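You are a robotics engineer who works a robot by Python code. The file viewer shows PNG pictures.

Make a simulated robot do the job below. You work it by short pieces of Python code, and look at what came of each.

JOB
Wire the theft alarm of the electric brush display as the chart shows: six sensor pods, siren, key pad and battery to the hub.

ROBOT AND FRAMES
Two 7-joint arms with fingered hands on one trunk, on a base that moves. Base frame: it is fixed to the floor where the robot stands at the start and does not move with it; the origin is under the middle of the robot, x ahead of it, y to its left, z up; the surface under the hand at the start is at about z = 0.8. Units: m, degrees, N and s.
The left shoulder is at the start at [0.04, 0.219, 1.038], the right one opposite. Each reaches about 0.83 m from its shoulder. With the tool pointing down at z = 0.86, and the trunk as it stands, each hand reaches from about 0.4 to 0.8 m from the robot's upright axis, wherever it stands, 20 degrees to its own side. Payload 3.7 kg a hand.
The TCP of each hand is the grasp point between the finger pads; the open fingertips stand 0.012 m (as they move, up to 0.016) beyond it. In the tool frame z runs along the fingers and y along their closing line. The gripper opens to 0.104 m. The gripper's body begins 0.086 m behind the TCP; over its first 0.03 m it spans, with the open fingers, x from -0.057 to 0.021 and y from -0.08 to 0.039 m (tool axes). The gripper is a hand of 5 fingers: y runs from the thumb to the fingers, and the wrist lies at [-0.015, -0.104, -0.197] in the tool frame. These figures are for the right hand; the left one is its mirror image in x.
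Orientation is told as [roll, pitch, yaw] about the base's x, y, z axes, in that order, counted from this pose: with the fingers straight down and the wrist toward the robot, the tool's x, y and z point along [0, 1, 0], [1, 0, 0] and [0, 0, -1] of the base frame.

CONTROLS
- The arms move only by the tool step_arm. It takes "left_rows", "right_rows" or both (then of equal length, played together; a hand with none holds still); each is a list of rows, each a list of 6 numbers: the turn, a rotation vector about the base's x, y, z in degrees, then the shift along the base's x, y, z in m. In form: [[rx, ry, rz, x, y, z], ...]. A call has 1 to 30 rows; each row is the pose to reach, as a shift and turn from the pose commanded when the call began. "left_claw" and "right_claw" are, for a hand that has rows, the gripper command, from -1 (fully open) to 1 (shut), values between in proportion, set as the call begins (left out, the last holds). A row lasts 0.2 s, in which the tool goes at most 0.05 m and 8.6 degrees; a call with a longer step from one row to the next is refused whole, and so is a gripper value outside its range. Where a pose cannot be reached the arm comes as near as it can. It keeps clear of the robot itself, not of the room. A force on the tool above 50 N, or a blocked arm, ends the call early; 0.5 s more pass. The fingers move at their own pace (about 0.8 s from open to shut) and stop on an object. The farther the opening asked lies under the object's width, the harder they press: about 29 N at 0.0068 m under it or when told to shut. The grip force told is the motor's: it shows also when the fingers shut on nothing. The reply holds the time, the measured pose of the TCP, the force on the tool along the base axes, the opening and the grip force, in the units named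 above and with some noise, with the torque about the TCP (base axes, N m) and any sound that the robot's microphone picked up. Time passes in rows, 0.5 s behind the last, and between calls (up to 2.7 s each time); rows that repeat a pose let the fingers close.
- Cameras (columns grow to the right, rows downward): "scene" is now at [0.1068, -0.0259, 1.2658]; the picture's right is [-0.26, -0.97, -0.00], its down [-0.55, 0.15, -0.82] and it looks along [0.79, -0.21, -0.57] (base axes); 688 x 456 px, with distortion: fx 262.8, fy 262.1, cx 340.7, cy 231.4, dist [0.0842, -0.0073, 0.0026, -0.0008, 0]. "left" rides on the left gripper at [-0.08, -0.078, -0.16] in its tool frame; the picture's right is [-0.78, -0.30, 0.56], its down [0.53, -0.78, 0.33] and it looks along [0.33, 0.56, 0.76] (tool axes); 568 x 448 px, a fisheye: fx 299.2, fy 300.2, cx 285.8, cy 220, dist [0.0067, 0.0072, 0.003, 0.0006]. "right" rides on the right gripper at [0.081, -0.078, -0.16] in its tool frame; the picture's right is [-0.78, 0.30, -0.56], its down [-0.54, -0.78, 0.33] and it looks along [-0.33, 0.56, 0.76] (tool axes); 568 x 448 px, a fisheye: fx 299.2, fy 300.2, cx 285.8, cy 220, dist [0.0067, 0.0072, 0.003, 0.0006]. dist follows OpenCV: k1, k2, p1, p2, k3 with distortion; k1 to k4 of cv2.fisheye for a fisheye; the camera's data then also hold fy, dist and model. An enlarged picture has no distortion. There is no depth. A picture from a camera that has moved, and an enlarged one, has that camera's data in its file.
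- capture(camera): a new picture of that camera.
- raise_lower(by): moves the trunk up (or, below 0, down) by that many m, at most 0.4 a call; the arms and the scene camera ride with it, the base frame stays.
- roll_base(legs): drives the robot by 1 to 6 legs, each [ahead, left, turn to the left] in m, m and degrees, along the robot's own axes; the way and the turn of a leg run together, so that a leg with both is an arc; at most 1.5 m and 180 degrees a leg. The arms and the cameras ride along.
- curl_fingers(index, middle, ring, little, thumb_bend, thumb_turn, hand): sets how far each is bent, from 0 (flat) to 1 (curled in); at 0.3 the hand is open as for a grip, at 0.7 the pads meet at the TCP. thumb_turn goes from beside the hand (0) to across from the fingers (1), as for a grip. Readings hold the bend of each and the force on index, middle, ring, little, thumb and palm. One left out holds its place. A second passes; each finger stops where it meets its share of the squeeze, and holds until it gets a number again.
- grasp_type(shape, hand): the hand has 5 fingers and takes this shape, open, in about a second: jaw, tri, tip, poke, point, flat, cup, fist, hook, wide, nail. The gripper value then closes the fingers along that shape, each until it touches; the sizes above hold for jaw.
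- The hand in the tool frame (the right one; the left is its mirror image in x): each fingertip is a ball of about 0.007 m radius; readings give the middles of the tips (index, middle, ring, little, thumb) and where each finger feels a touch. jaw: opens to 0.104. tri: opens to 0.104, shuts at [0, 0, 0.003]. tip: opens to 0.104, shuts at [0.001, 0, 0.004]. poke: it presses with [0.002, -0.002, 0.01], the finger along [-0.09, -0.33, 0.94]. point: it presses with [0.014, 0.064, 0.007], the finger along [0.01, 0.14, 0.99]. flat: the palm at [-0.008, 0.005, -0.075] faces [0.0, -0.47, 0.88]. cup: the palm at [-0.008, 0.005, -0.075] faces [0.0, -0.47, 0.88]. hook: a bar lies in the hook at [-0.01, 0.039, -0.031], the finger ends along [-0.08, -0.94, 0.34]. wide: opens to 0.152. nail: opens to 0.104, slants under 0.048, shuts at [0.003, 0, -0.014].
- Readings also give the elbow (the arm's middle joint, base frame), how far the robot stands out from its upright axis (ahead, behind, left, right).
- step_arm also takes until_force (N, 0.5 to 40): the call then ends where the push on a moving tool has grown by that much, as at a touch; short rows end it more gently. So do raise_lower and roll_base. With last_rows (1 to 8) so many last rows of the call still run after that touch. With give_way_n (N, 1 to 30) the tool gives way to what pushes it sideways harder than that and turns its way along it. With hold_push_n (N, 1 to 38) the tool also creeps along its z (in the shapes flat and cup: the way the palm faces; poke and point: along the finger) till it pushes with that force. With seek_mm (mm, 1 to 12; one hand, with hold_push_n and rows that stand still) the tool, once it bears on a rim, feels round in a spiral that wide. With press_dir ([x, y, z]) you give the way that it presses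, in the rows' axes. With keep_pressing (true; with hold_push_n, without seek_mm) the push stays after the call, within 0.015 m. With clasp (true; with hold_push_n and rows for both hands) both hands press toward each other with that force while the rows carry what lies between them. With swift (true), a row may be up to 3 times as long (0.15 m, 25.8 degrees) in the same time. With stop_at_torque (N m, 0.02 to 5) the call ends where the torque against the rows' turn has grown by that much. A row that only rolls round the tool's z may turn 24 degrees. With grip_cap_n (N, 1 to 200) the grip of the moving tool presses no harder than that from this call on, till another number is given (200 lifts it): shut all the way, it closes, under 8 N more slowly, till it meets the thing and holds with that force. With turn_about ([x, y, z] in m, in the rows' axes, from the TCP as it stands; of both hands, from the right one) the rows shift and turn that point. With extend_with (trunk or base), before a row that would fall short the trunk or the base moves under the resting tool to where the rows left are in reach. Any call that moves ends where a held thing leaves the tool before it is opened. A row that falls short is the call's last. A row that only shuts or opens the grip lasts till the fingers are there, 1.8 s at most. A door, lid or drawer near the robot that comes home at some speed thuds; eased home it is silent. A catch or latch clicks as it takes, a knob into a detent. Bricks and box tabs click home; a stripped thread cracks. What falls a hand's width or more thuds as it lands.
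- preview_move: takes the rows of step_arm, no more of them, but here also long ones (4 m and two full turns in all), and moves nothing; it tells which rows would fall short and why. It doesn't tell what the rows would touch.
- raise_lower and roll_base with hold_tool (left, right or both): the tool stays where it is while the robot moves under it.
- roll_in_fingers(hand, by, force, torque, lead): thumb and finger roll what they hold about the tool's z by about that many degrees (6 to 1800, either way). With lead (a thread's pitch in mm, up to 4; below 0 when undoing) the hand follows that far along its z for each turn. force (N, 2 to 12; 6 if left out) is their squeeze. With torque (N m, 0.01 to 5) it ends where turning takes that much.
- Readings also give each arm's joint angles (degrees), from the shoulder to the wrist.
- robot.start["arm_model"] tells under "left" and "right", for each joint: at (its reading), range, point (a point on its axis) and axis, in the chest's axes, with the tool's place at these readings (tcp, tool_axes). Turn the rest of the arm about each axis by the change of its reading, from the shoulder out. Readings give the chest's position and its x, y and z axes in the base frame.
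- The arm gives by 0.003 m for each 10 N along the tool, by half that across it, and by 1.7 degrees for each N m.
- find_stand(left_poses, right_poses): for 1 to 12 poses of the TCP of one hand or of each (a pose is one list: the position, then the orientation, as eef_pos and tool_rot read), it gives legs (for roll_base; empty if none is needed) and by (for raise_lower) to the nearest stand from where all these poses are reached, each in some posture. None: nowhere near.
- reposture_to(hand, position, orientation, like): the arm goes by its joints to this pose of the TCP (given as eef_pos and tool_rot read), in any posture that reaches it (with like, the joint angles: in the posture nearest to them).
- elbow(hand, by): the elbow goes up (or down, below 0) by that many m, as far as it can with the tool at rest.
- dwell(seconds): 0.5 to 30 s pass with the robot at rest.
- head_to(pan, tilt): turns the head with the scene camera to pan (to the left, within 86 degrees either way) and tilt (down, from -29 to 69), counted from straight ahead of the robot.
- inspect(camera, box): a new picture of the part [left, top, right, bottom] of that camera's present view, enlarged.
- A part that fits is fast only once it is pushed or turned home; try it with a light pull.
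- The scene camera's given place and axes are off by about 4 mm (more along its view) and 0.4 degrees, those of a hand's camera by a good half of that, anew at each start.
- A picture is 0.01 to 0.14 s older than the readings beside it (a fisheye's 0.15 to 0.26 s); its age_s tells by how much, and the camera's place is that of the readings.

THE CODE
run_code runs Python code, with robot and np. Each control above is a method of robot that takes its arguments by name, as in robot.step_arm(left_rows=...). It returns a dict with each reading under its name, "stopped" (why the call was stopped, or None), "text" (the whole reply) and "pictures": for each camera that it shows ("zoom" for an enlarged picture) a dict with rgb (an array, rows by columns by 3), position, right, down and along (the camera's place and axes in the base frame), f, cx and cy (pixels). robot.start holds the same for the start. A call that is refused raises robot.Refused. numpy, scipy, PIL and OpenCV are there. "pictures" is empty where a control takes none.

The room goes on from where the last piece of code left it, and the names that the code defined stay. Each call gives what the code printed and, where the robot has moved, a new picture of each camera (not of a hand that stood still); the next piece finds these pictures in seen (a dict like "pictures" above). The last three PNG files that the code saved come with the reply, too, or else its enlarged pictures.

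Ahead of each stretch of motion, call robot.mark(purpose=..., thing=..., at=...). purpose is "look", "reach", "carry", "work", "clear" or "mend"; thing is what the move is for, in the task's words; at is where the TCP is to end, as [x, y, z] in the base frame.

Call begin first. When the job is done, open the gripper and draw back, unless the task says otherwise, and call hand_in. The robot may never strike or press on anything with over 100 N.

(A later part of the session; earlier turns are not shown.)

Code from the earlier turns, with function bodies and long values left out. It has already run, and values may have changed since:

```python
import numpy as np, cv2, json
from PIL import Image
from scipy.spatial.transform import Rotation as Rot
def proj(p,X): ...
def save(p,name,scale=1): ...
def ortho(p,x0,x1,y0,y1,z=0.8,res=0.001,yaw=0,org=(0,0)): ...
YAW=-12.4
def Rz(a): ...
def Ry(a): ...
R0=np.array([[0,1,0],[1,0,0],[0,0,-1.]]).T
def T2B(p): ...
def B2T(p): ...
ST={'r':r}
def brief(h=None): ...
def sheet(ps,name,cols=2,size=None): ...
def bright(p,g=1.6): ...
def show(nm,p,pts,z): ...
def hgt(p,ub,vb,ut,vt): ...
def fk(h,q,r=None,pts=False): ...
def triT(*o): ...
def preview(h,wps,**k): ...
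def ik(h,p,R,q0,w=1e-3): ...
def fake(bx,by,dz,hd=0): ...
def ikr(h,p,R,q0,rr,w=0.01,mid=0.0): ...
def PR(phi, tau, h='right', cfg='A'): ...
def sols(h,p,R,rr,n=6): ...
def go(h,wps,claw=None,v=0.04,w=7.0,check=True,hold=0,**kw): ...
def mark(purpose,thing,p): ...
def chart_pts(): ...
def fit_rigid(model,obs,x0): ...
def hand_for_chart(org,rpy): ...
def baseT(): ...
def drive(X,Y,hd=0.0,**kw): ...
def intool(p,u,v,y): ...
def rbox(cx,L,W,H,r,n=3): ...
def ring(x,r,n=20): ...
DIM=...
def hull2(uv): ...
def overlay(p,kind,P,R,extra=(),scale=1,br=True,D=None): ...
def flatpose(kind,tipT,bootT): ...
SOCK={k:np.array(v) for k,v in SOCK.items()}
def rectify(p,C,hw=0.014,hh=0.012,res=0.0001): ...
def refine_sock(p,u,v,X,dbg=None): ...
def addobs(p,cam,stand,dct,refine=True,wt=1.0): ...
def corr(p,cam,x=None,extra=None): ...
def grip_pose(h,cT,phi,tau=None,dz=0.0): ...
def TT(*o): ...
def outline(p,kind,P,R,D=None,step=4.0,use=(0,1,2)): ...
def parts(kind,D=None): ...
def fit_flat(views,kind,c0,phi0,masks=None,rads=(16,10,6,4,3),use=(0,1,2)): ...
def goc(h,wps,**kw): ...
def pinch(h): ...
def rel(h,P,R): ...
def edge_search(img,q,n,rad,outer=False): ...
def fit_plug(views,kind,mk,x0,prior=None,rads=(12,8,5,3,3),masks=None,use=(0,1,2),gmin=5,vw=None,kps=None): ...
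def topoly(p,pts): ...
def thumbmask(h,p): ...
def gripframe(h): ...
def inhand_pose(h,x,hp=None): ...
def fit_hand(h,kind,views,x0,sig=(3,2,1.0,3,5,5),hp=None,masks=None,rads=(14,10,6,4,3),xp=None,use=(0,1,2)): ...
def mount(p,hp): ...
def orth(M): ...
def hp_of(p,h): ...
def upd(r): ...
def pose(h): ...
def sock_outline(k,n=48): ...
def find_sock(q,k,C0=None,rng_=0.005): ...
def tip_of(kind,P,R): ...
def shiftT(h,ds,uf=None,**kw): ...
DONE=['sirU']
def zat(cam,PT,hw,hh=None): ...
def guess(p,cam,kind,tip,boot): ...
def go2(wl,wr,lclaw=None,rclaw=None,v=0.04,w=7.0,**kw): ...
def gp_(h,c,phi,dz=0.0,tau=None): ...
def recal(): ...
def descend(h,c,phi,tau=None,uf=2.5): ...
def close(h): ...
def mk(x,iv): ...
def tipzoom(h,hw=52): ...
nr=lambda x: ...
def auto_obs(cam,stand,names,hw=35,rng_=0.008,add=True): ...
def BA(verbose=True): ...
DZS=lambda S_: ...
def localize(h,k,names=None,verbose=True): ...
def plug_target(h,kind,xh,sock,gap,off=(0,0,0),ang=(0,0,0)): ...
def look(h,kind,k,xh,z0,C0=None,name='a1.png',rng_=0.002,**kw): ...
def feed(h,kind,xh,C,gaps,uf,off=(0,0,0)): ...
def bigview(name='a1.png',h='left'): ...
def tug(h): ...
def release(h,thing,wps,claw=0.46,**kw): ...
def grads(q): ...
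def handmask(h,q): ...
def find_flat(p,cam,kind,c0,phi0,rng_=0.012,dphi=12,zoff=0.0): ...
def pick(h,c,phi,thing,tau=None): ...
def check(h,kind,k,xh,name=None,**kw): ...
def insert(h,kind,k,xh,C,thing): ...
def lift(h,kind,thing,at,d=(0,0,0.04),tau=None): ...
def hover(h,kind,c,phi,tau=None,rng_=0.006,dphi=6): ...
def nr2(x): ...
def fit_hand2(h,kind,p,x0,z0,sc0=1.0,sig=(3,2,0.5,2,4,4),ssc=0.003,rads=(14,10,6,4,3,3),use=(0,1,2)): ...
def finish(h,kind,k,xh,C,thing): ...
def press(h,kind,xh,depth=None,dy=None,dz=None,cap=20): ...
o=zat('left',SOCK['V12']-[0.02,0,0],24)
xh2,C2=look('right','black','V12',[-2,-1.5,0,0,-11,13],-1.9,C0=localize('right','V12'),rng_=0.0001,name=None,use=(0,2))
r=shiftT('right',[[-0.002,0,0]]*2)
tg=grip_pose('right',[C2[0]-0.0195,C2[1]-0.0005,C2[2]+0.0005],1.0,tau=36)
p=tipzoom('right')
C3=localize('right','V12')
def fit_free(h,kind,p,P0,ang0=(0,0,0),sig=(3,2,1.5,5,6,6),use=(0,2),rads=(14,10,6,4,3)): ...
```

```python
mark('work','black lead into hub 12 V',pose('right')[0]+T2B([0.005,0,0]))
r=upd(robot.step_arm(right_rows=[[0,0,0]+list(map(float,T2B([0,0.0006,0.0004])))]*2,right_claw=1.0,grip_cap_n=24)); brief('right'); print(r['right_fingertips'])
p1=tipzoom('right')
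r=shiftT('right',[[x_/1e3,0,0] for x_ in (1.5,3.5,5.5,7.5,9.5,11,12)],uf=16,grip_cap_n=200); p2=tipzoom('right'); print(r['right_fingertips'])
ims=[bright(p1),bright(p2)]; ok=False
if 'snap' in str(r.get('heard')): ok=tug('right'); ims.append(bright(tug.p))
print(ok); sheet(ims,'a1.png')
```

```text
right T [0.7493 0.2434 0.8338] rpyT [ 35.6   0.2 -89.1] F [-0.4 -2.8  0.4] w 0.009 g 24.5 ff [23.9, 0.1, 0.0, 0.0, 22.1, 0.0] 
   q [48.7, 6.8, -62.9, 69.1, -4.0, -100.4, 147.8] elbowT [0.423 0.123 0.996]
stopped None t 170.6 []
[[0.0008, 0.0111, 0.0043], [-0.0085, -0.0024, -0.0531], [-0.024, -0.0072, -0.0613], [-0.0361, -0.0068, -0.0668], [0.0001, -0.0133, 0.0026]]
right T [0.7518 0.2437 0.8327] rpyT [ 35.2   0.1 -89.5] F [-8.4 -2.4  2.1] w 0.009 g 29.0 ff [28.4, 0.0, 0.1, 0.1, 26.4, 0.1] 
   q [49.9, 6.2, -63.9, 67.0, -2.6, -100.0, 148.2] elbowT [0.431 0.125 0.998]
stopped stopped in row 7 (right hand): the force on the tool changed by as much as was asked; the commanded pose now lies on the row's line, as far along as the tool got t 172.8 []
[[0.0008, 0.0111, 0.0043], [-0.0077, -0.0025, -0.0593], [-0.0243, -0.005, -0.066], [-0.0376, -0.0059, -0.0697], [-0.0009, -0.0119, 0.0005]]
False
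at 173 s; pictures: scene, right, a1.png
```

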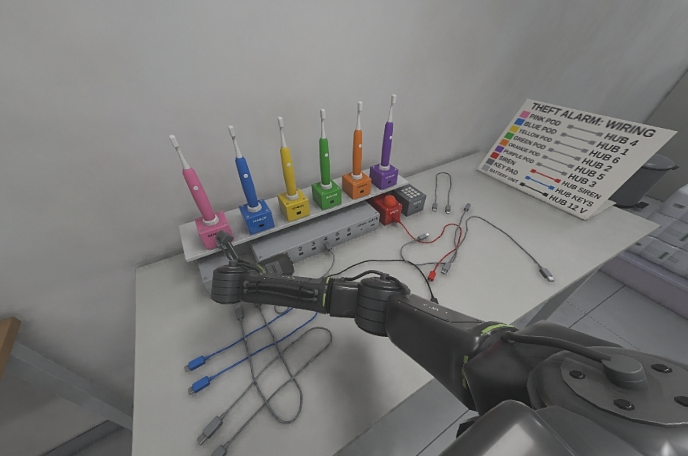

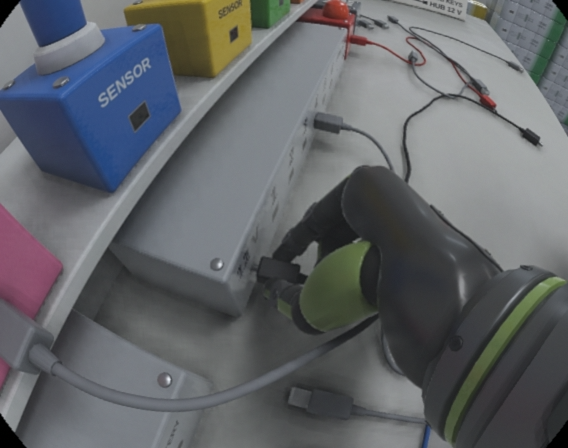

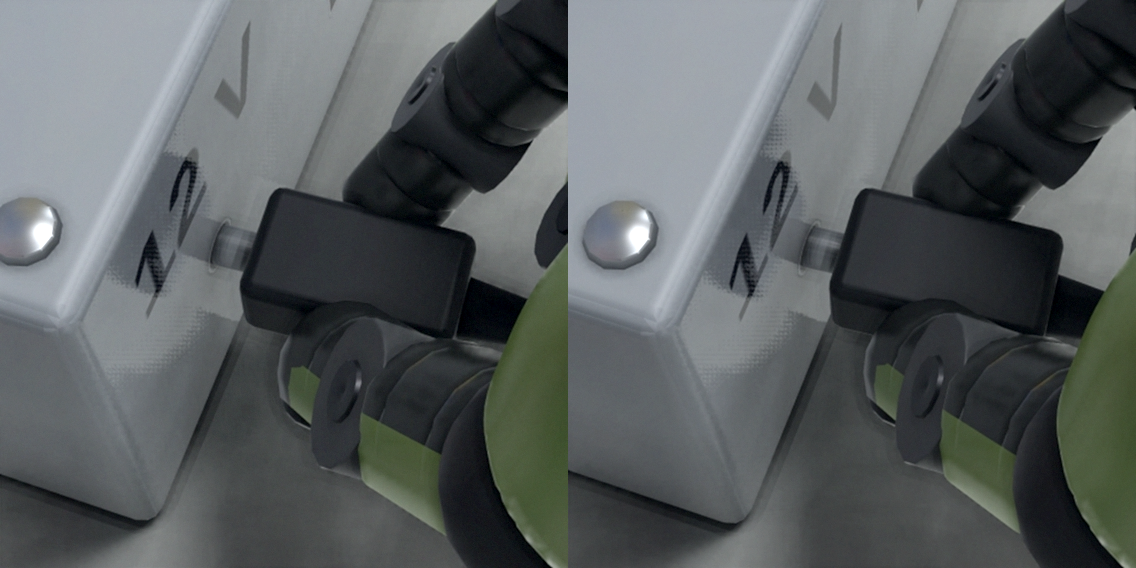

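```python
C3=localize('right','V12')
xh2,C2=look('right','black','V12',[-1,-1,0,0,-4,3],-0.5,C0=C3,rng_=0.0001,name=None,use=(0,2))
print(ST['r']['right_moment'],B2T(ST['r']['right_moment']))
o=zat('left',SOCK['V12']-[0.02,0,0],24)
big=cv2.resize(np.hstack([look.ims[0][140:340,150:380],look.ims[1][140:340,150:380]]),None,fx=3,fy=3,interpolation=cv2.INTER_CUBIC); Image.fromarray(big).save('a1.png')
sheet([bright(o)],'a2.png',cols=1)
```

```text
loc ['h1', 'h2', 'h3', 'blue', 'yellow'] ex [ 0.3  -0.72  1.85  0.17 -0.16  0.11] sd [0.39 0.26 0.27] maxres 0.7 C [0.7711 0.2445 0.8301]
in hand [-1.   -0.93 -0.44 -1.63 -7.88  4.38] sc 0.04 tip [22.46  0.87  2.81] res 0.19 [72] 
socket [0.7714 0.2446 0.8301] score 0.36 | tip-socket mm [5.31 0.24 0.32] ang [-1.2 -3.1  4.9]
[0.01, -0.03, -0.03] [ 0.0162 -0.0272 -0.03  ]
at 173 s; pictures: a1.png, a2.png
```

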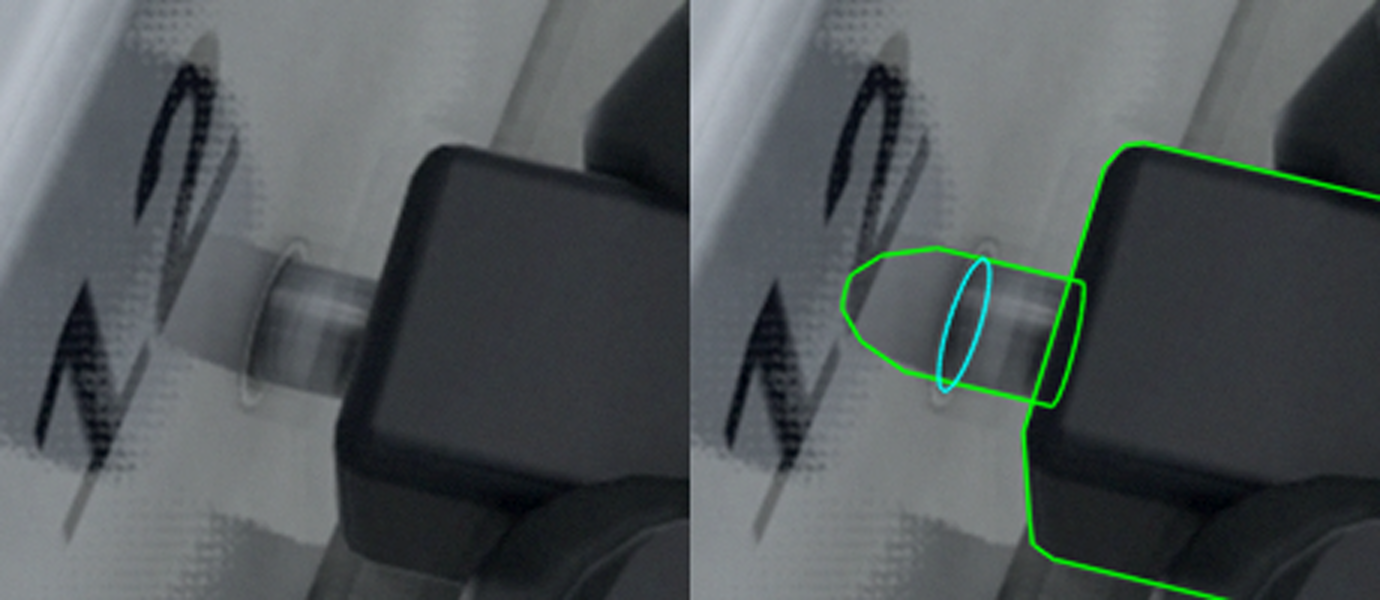

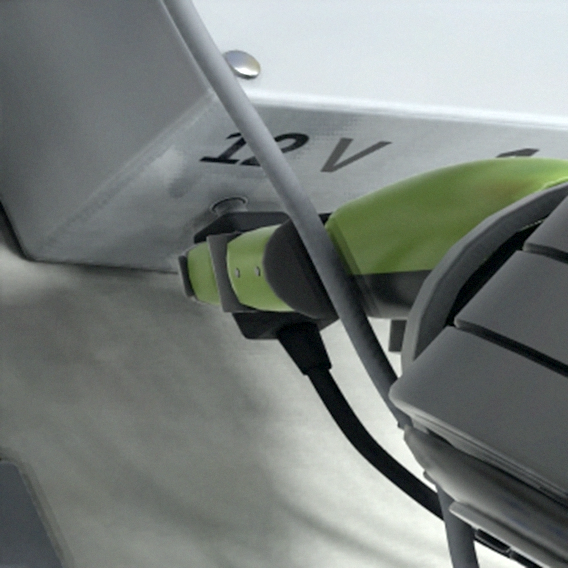

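```python
r=shiftT('right',[[-0.003,0.0008,0.001],[-0.004,0.0019,0.002],[-0.004,0.0019,0.002],[-0.004,0.0019,0.002]]); print(B2T(r['right_mean force']))
xh2,C2=look('right','black','V12',xh2,-0.5,C0=localize('right','V12'),rng_=0.0001,name=None,use=(0,2)); ims=[look.ims[1]]
ok=False
if abs(look.ang[2])<3.5 and abs(look.ang[1])<3.5:
    r=shiftT('right',[[x_/1e3,0,0] for x_ in (1.5,3.5,5.5,7.5,9.5,11,12.5,14)],uf=22); p2=tipzoom('right'); print(r['right_fingertips']); ims.append(bright(p2))
    if 'snap' in str(r.get('heard')): ok=tug('right'); ims.append(bright(tug.p))
print(ok); sheet(ims,'a1.png')
```

```text
right T [0.7517 0.2451 0.8342] rpyT [ 35.6   0.1 -89.1] F [-1.6 -1.9 -1.4] w 0.009 g 29.3 ff [27.3, 0.0, 0.0, 0.0, 24.6, 0.1] 
   q [49.6, 6.5, -64.0, 68.3, -3.0, -100.4, 148.4] elbowT [0.428 0.123 0.998]
stopped None t 173.7 []
[-2.1931 -2.3661 -0.76  ]
loc ['h1', 'h2', 'h3', 'blue', 'yellow'] ex [-0.11  0.61  1.62  0.1   0.09  0.01] sd [0.38 0.25 0.26] maxres 0.4 C [0.7727 0.2438 0.8303]
in hand [ 0.38 -0.96 -0.42  1.67 -3.56 -1.39] sc 0.05 tip [24.08 -1.53  1.06] res 0.22 [86] 
socket [0.7729 0.2438 0.8303] score 0.38 | tip-socket mm [ 5.29  0.14 -0.17] ang [ 1.6  0.8 -0.5]
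right T [0.7571 0.2432 0.8356] rpyT [ 35.3   0.  -89.4] F [-15.2  -3.6  -0.2] w 0.009 g 29.2 ff [28.6, 0.0, 0.0, 0.0, 26.2, 0.0] 
   q [50.5, 5.4, -63.5, 65.0, -2.8, -98.8, 147.8] elbowT [0.431 0.13  1.004]
stopped None t 175.6 ['heard: snap']
['heard: snap']
[[0.0003, 0.0127, 0.0054], [-0.0077, -0.0025, -0.0593], [-0.0243, -0.005, -0.066], [-0.0376, -0.0059, -0.0697], [0.0001, -0.0113, 0.0023]]
right T [0.7542 0.2443 0.8337] rpyT [ 35.8   0.1 -89.1] F [ 1.4 -3.1  0.7] w 0.0083 g 28.9 ff [27.6, 0.1, 0.1, 0.0, 24.4, 0.0] 
   q [49.7, 6.1, -63.5, 67.2, -3.5, -99.6, 148.1] elbowT [0.429 0.124 1.   ]
stopped None t 176.5 []
pull [-0.0663 -3.4241  0.49  ]
right T [0.7547 0.2461 0.8347] rpyT [ 35.9   0.1 -89.1] F [ 4.9 -1.6  0.1] w 0.0083 g 28.5 ff [26.1, 0.1, 0.1, 0.0, 23.9, 0.1] 
   q [49.5, 6.3, -63.5, 68.0, -3.6, -99.9, 148.2] elbowT [0.428 0.126 0.998]
stopped None t 177.2 []
pull [ 4.6067 -2.325   0.49  ]
True
at 177 s; pictures: scene, a1.png
```

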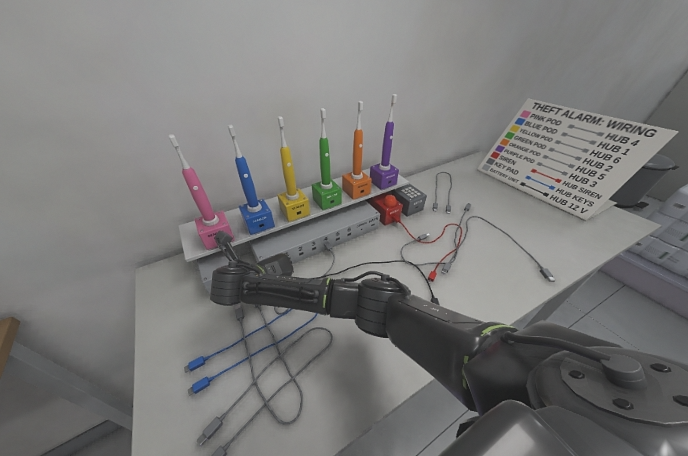

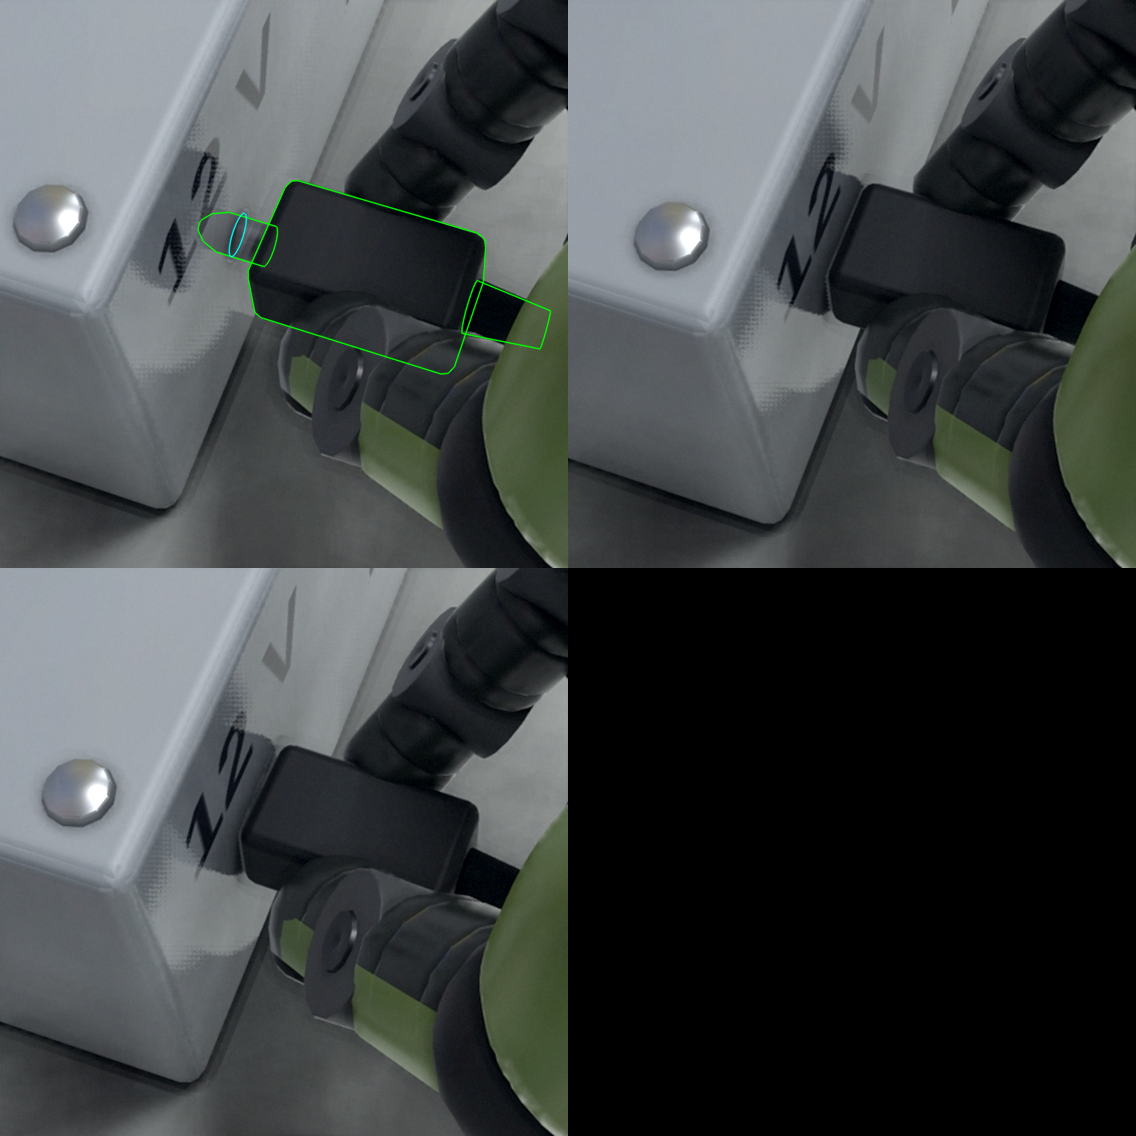

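```python
DONE.append('V12')
def tug(h):
    F0=-B2T(ST['r'][h+'_force'])[0]; d_=(max(F0,0)+3.8)/1.7e3
    r=shiftT(h,[[-d_*0.6,0,0],[-d_,0,0],[-d_,0,0],[-d_,0,0]]); F=B2T(r[h+'_mean force']); print('pull',F)
    if F[0]<1.6:
        r=shiftT(h,[[-0.0013,0,0]]*3); F=B2T(r[h+'_mean force']); print('pull',F)
    tug.p=tipzoom(h)
    return F[0]>=1.6
w0=release('right','black lead in hub 12 V',None)
go('right',w0+[gp_('right',[0.64,0.14],10,0.15)],v=0.035,hold=1); brief('right')
def topview(cam,x0,x1,y0,y1,res=0.0006,box=None,z=0.802):
    raw=robot.capture(camera=cam)['pictures'][cam]; q=corr(raw,cam)
    uv=proj(q,np.array([T2B([x,y,z]) for x in(x0,x1) for y in (y0,y1)])); W,H=(688,456) if cam=='scene' else (568,448)
    b_=[int(max(0,uv[:,0].min())),int(max(0,uv[:,1].min())),int(min(W,uv[:,0].max())),int(min(H,uv[:,1].max()))]
    p=robot.inspect(camera=cam,box=b_)['pictures']['zoom']; q=corr(p,cam); q['rgb']=bright(p)
    im=ortho(q,x0,x1,y0,y1,z=z,res=res,yaw=YAW).copy()
    for x in np.arange(np.ceil(x0*20)/20,x1,0.05):
        r_=int((x1-x)/res); cv2.line(im,(0,r_),(8,r_),(255,0,255),1); cv2.putText(im,'%.2f'%x,(10,r_+4),0,0.4,(255,0,255),1)
    for y in np.arange(np.ceil(y0*20)/20,y1,0.05):
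        c_=int((y1-y)/res); cv2.line(im,(c_,0),(c_,8),(255,0,255),1); cv2.putText(im,'%.2f'%y,(c_-16,20),0,0.4,(255,0,255),1)
    topview.f=lambda u,v:np.array([x1-v*res,y1-u*res,z]); topview.p=p
    return im
Image.fromarray(topview('scene',0.33,0.8,-0.72,0.05)).save('a1.png')
save({'rgb':bright(zat('right',[0.55,-0.25,0.8],75))},'a2.png',1.5)
```

```text
right T [0.6366 0.138  0.963 ] rpyT [ 39.7  -0.1 -80.3] F [ 1.   0.5 -0.3] w 0.0275 g 0.1 ff [0.0, 0.0, 0.1, 0.0, 0.0, 0.0] 
   q [28.8, 25.8, -37.0, 123.9, -14.0, -115.6, 118.9] elbowT [0.336 0.016 0.952]
stopped None t 181.9 []
at 182 s; pictures: scene, right, a1.png, a2.png
```

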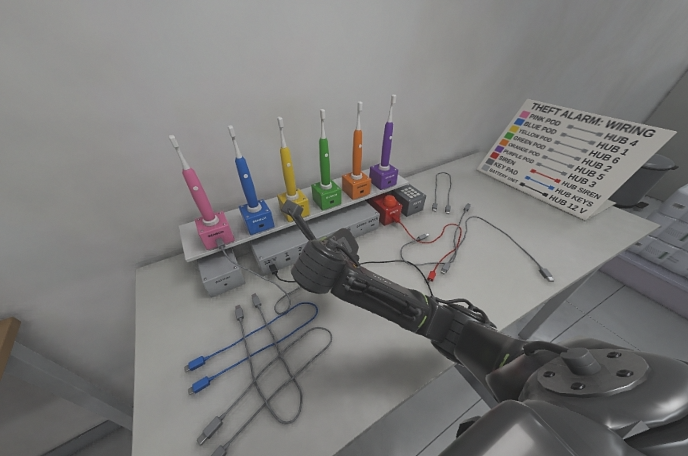

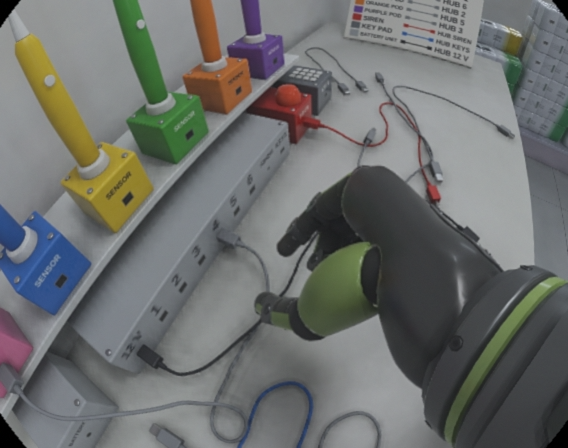

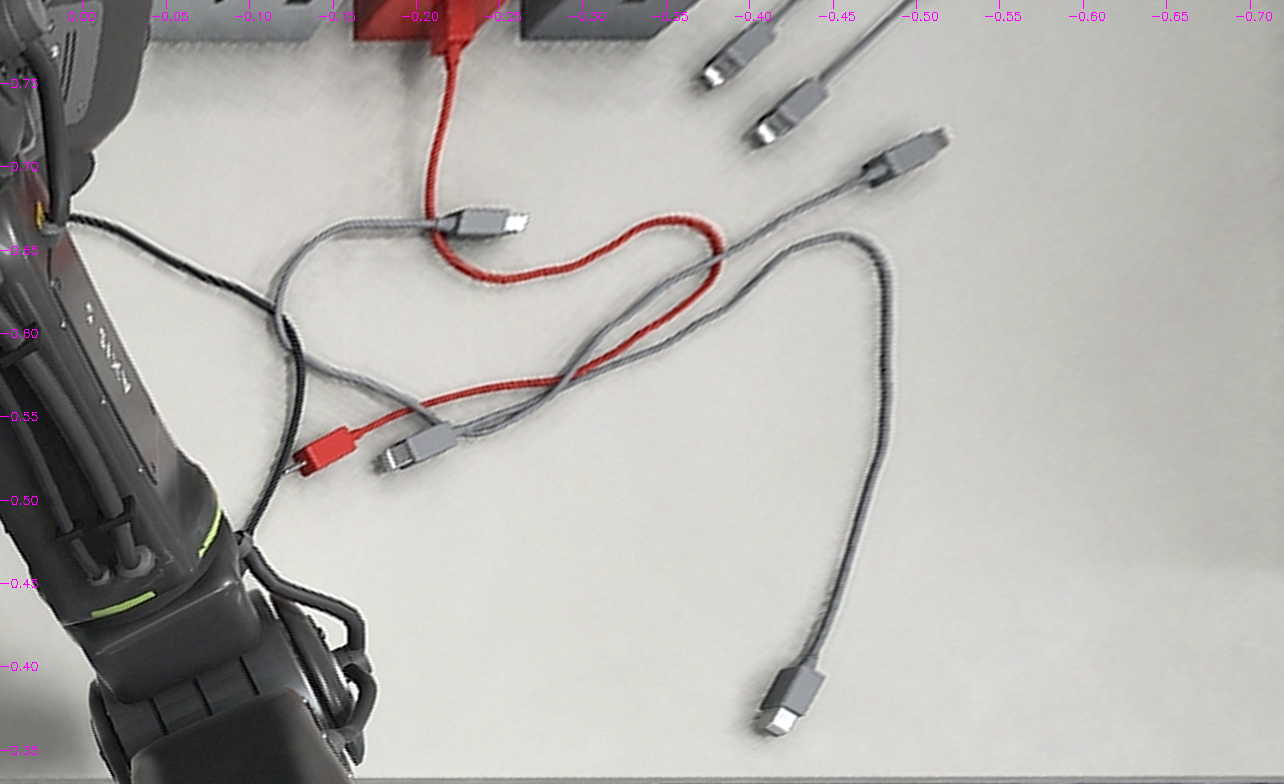

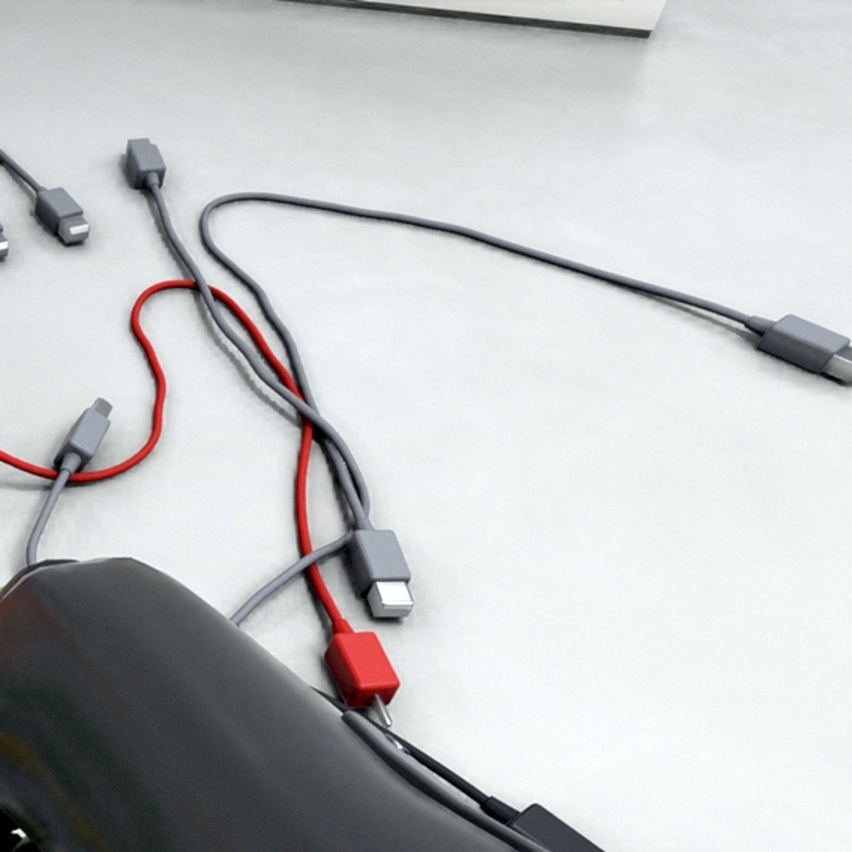

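```python
q1=zat('scene',[0.667,-0.24,0.808],18); q2=zat('scene',[0.705,-0.495,0.808],18); q3=zat('scene',[0.605,-0.12,0.802],21); q4=zat('scene',[0.535,-0.19,0.805],27)
sheet([bright(q) for q in (q1,q2,q3,q4)],'a1.png')
Image.fromarray(topview('scene',0.38,0.78,0.1,0.56,res=0.0005)).save('a2.png')
q5=zat('scene',[0.49,0.36,0.802],48); q6=zat('left',[0.49,0.36,0.802],45); sheet([bright(q5),bright(q6)],'a3.png')
```

```text
at 182 s; pictures: a1.png, a2.png, a3.png
```

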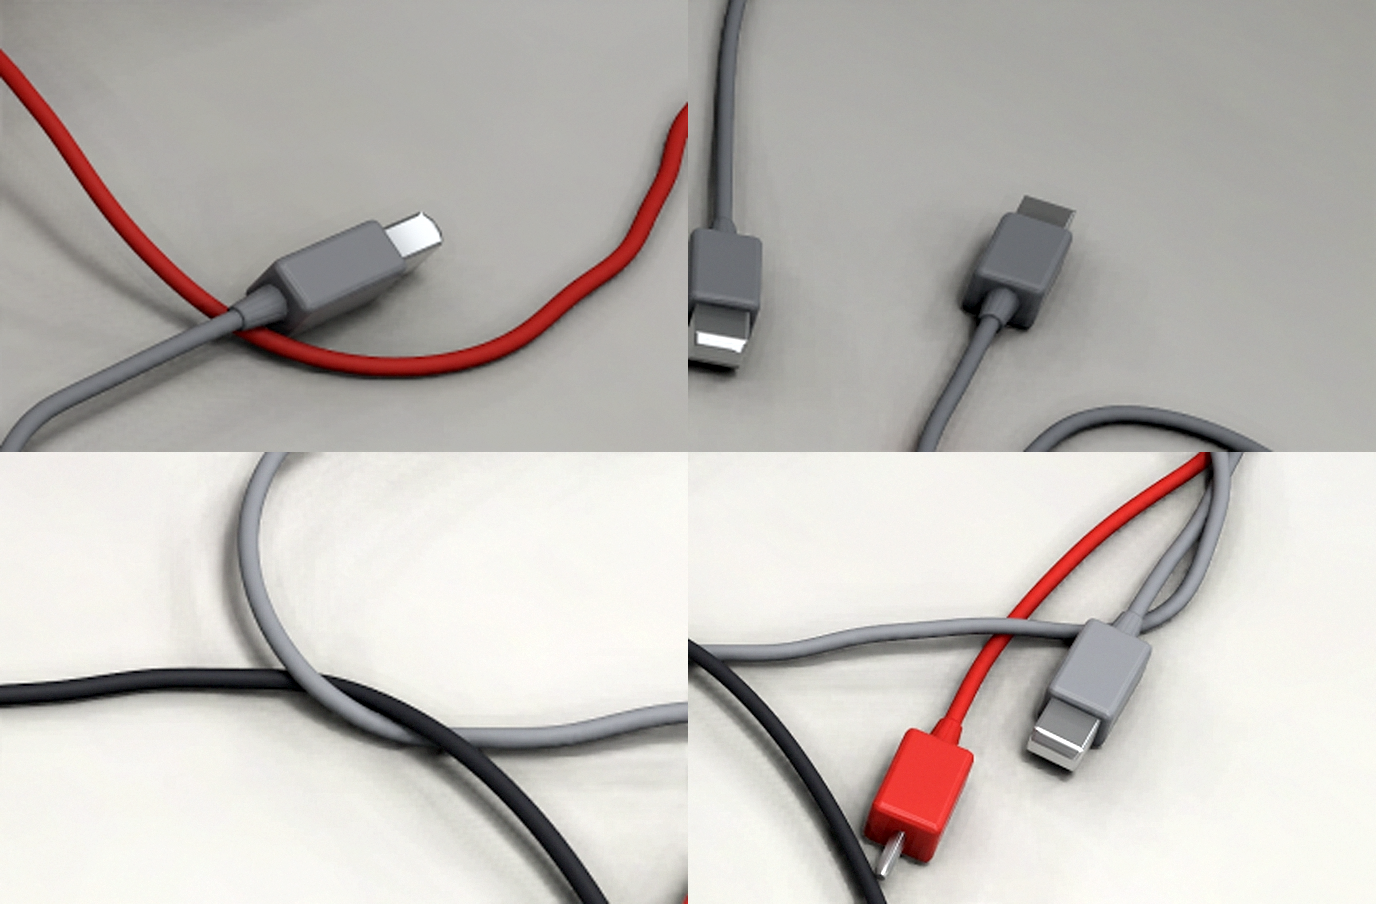

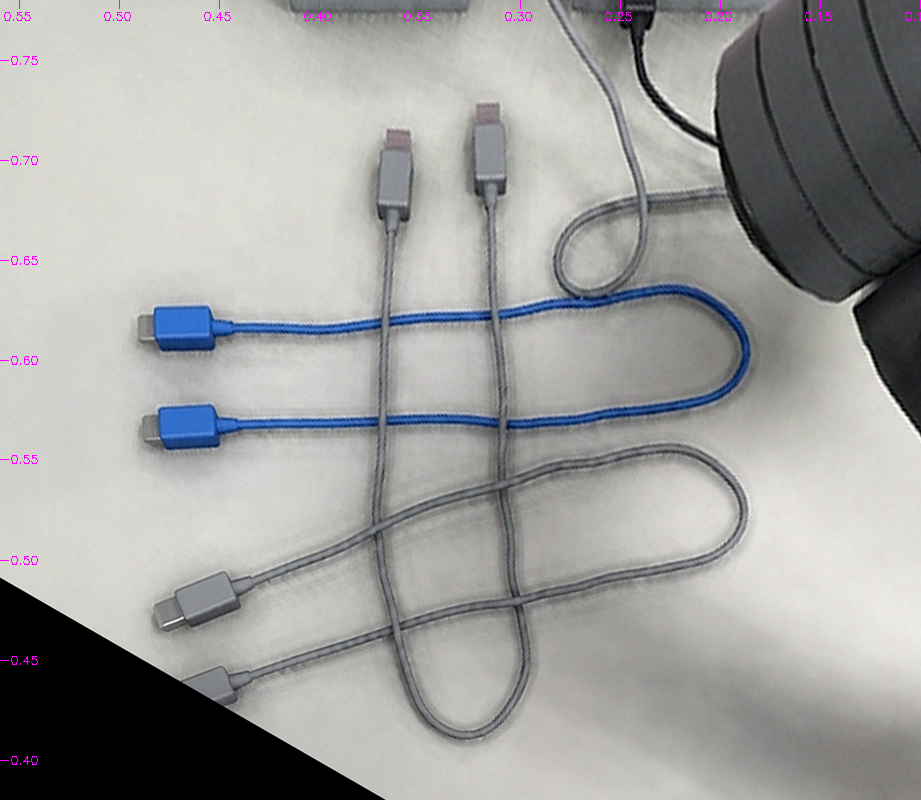

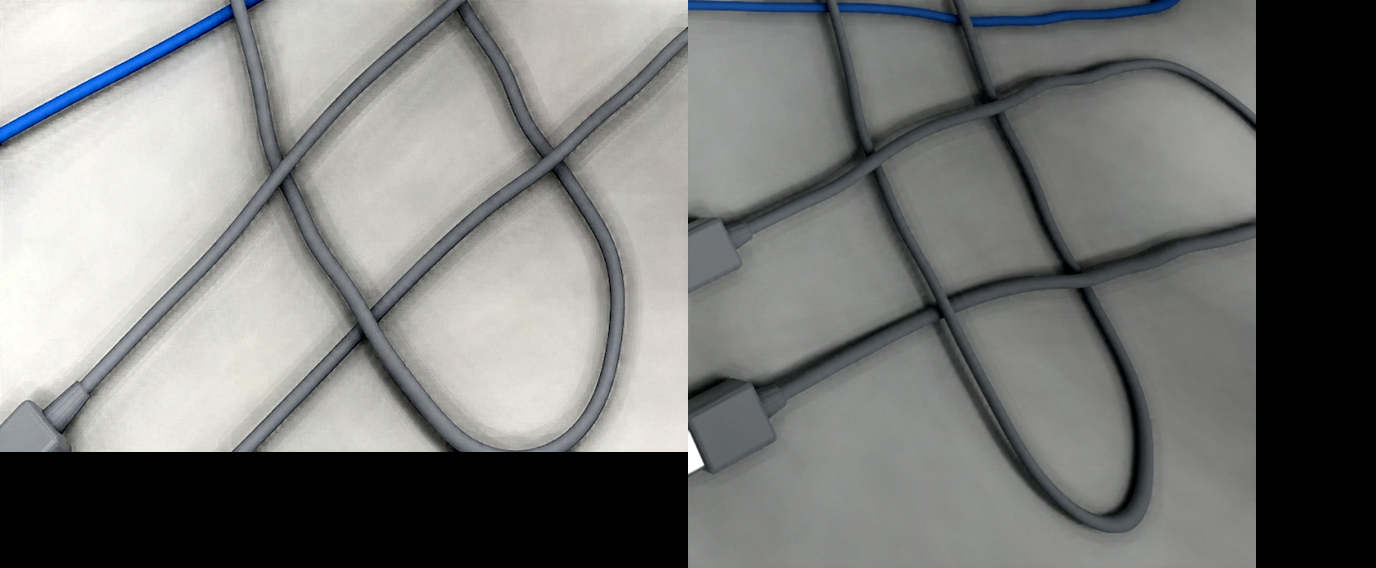

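```python
q7=zat('scene',[0.695,0.34,0.806],33)
cL1,pL1=find_flat(q7,'scene','grey',[0.702,0.315],2,rng_=0.008,dphi=8); i1=find_flat.im
cL2,pL2=find_flat(q7,'scene','grey',[0.688,0.362],-4,rng_=0.008,dphi=8); i2=find_flat.im
q8=zat('scene',[0.62,0.465,0.806],30); q9=zat('left',[0.59,0.465,0.806],35)
mark('reach','left-back grey lead',gp_('left',cL1,pL1)[0])
drive(0.14,0.11)
RB_=lambda phi,tau=0: Rz(YAW+phi)@Ry(-tau)@Rz(90)@R0
wr=[gp_('right',[0.62,-0.17],50,0.16,25),(T2B([0.63,-0.25,0.96]),RB_(-90,0))]
wl=[gp_('left',[0.64,0.345],-30,0.12),gp_('left',cL1+[-0.004,0.002,0],pL1,0.05),gp_('left',cL1,pL1,0.022)]
go2(wl,wr,lclaw=0.46,rclaw=0.48); brief()
cL1b,pL1b=hover('left','grey',cL1,pL1)
sheet([i1,i2,find_flat.im,bright(q9)],'a1.png')
```

```text
flat [0.6963 0.3172 0.806 ] -2.5 score 0.29
flat [0.6835 0.3619 0.806 ] -4.0 score 0.32
base [0.1376 0.1095 0.    ] None
left T [0.695  0.316  0.8342] rpyT [-39.6  -0.4  87.5] F [ 0.6 -0.6  0.6] w 0.027 g 0.1 ff [0.0, 0.1, 0.1, 0.1, 0.0, 0.1] 
   q [48.2, 29.2, -74.5, 93.9, 3.7, -101.6, 158.5] elbowT [0.394 0.462 1.011]
right T [ 0.631  -0.2527  0.9584] rpyT [ 0.1 -0.  -0.2] F [-0.3 -0.6  0. ] w 0.0272 g 0.0 ff [0.1, 0.0, 0.0, 0.0, 0.1, 0.1] 
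   q [30.2, 63.8, -23.3, 111.3, 53.1, -74.3, 30.7] elbowT [ 0.27  -0.395  1.082]
stopped None t 188.3 []
flat [0.6941 0.3176 0.806 ] 2.0 score 0.21
at 188 s; pictures: scene, right, left, a1.png
```

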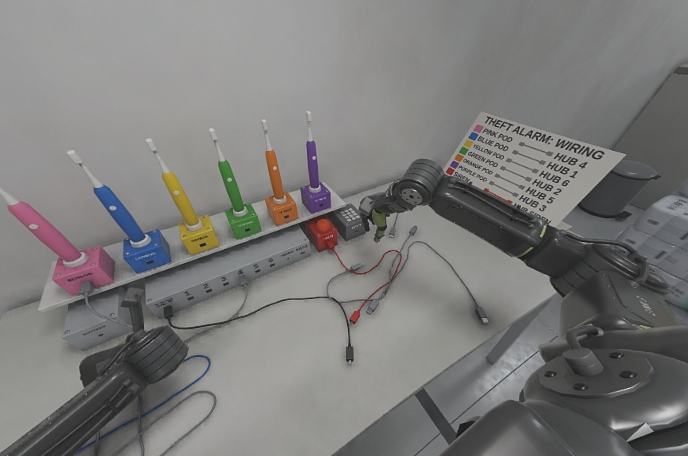

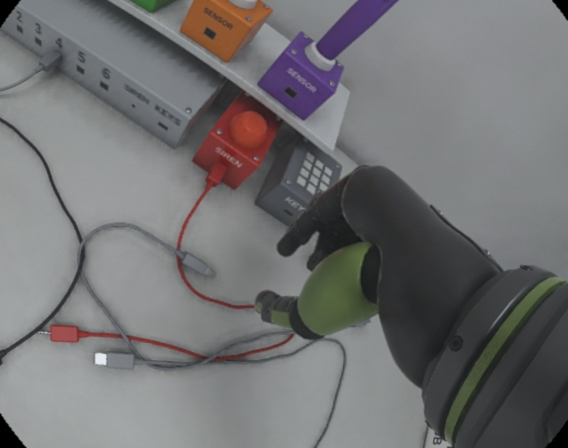

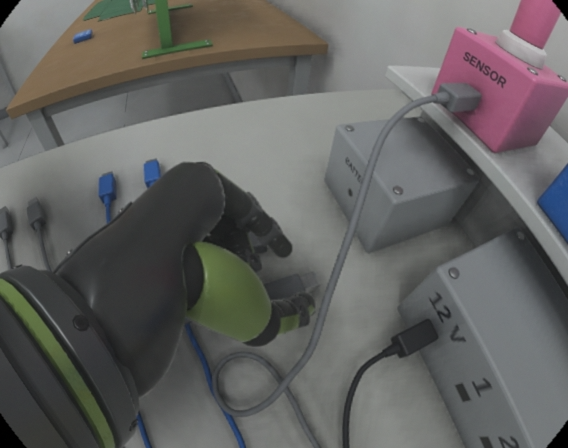

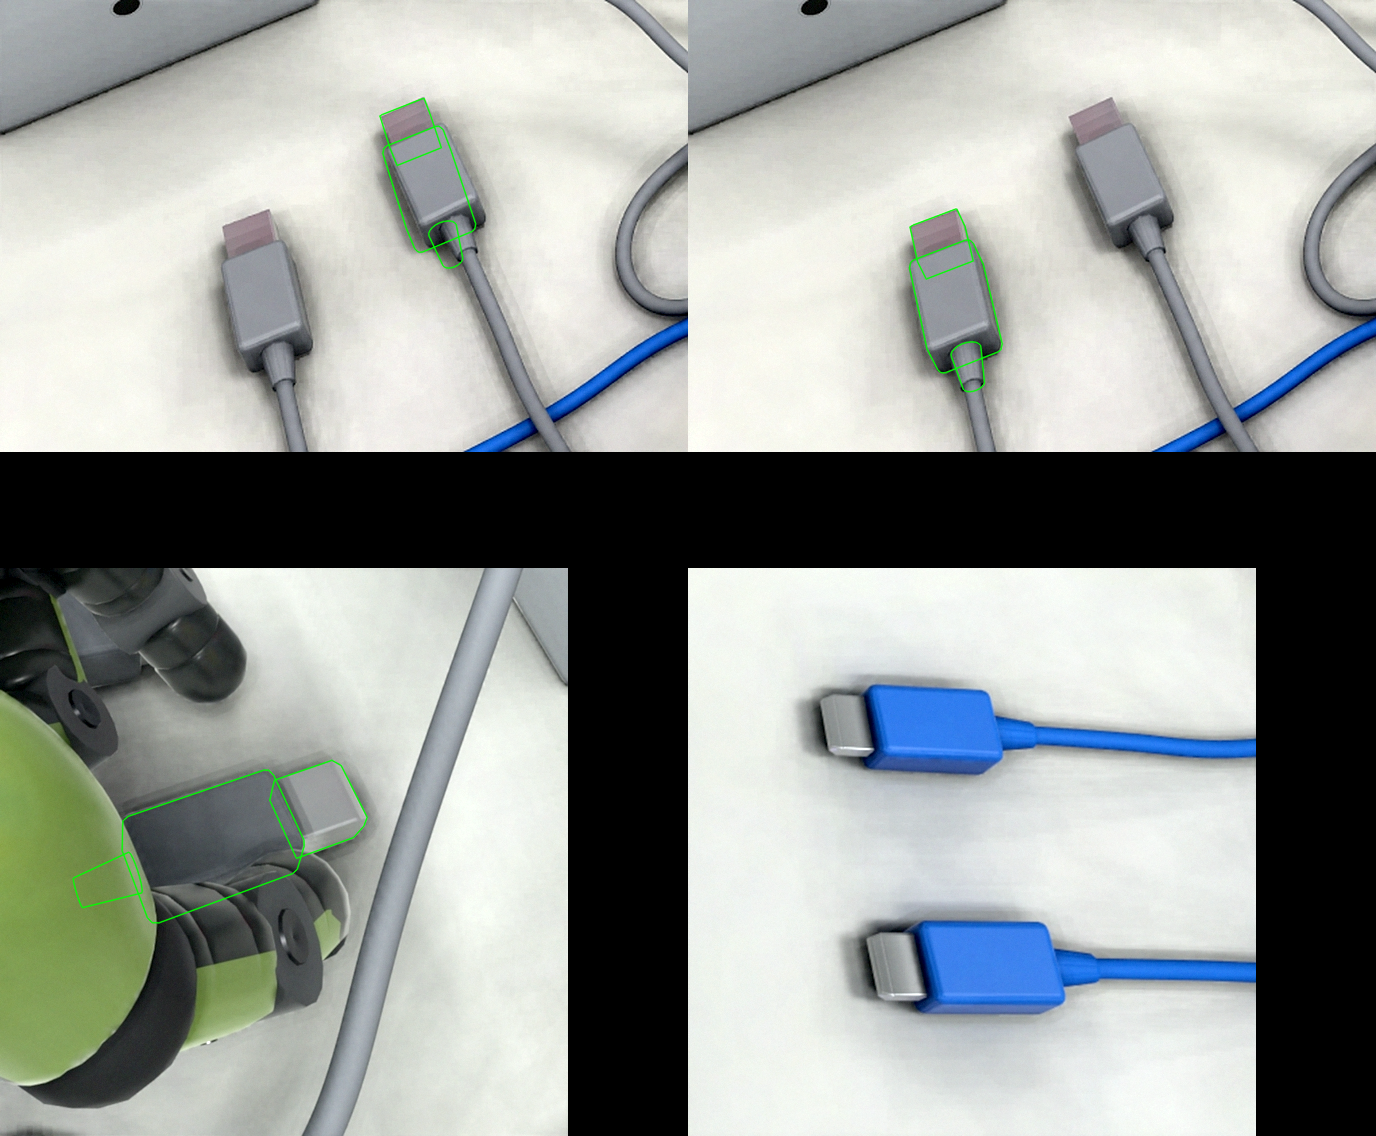

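```python
def close(h,cap=13):
    r=upd(robot.step_arm(**{h+'_rows':[[0,0,0,0,0,0.0002]]*2,h+'_claw':1.0},grip_cap_n=cap)); print('closed w',r[h+'_gripper_width'],'g',r[h+'_grip_force'],r[h+'_finger forces'],r.get(h+'_touch'))
def press(h,kind,xh,depth=None,dy=None,dz=None,cap=200,uf=21):
    tl=DIM[kind]['tl']; depth=look.err[0]/1e3 if depth is None else depth
    if dy is None: dy=np.clip(-(look.err[1]/1e3-0.027*np.radians(look.ang[2])),-0.002,0.002)*0.9
    if dz is None: dz=np.clip(-(look.err[2]/1e3+0.027*np.radians(look.ang[1])),-0.002,0.002)*0.7
    tot=tl-depth+0.0068; xs=[0.0]+list(np.arange(0.002,tot-0.001,0.002))+[tot]
    print('press',round(tot,4),round(dy,4),round(dz,4))
    r=shiftT(h,[[x_,dy,dz] for x_ in xs],uf=uf,grip_cap_n=cap); press.p=tipzoom(h)
    return 'snap' in str(r.get('heard'))
ims=[]
if pick('left',cL1b,1.5,'left-back grey lead'):
    xh=lift('left','grey','grey lead to hub 1',T2B(SOCK['h1']-[0.03,0,0]),d=(-0.02,0,0.04))
    wps=[gp_('left',[0.635,0.29],-8,0.085),gp_('left',[0.635,0.21],-10,0.085),plug_target('left','grey',xh,SOCK['h1'],0.04,off=(0,-0.002,0.018)),plug_target('left','grey',xh,SOCK['h1'],0.007)]
    go('left',wps,v=0.035,hold=2); brief('left')
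    xh,C=check('left','grey','h1',xh); ims=[bright(pick.open),lift.im]+look.ims
sheet(ims,'a1.png')
```

```text
left T [0.6907 0.3161 0.8114] rpyT [-40.1  -0.1  91.2] F [ 0.   0.8 -0.4] w 0.0305 g 0.1 ff [0.0, 0.0, 0.1, 0.0, 0.3, 0.0] 
   q [39.5, 24.8, -64.8, 89.8, -5.7, -101.3, 155.3] elbowT [0.373 0.44  0.976]
stopped stopped in row 6 (left hand): the force on the tool changed by as much as was asked; the commanded pose now lies on the row's line, as far along as the tool got t 190.7 []
pinch [0.6933 0.3161 0.8083] None
closed w 0.0111 g 6.0 [5.6, 0.1, 0.0, 0.0, 6.1, 0.0] [[-0.0009, 0.0066, 0.0042], None, None, None, [-0.0001, -0.0103, 0.0042]]
left T [0.6717 0.3174 0.8519] rpyT [-40.1  -0.2  91. ] F [ 0.1 -0.6  0.8] w 0.0123 g 6.1 ff [5.4, 0.0, 0.1, 0.0, 5.3, 0.0] 
   q [36.9, 26.1, -59.1, 99.9, -8.3, -108.4, 149.3] elbowT [0.363 0.45  0.972]
stopped None t 193.6 []
in hand [ 0.17 -0.83  0.55  1.48 -0.44 -0.58] sc -0.14 tip [27.02 -1.1   0.75] res 0.12 [132] 
left T [0.7333 0.1967 0.8348] rpyT [-39.6   1.7  90.7] F [-0.3  0.1 -0.1] w 0.0122 g 5.6 ff [5.1, 0.0, 0.1, 0.1, 5.1, 0.0] 
   q [39.4, -0.8, -50.4, 70.2, -22.3, -99.6, 144.1] elbowT [0.39  0.303 0.964]
stopped None t 196.6 []
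loc ['h1', 'h2', 'h3', 'batU', 'blue'] ex [ 1.87 -0.45  0.34 -0.15 -0.01 -0.07] sd [0.31 0.2  0.26] maxres 0.5 C [0.77   0.1963 0.8315]
in hand [ 0.25 -0.6   0.59 -3.33 -0.72 -1.03] sc -0.17 tip [27.1  -1.08  0.93] res 0.16 [101] 
socket [0.77   0.1963 0.8315] score 0.88 | tip-socket mm [-7.09 -0.39  0.99] ang [-5.  -0.4 -0.3]
at 197 s; pictures: scene, left, a1.png
```

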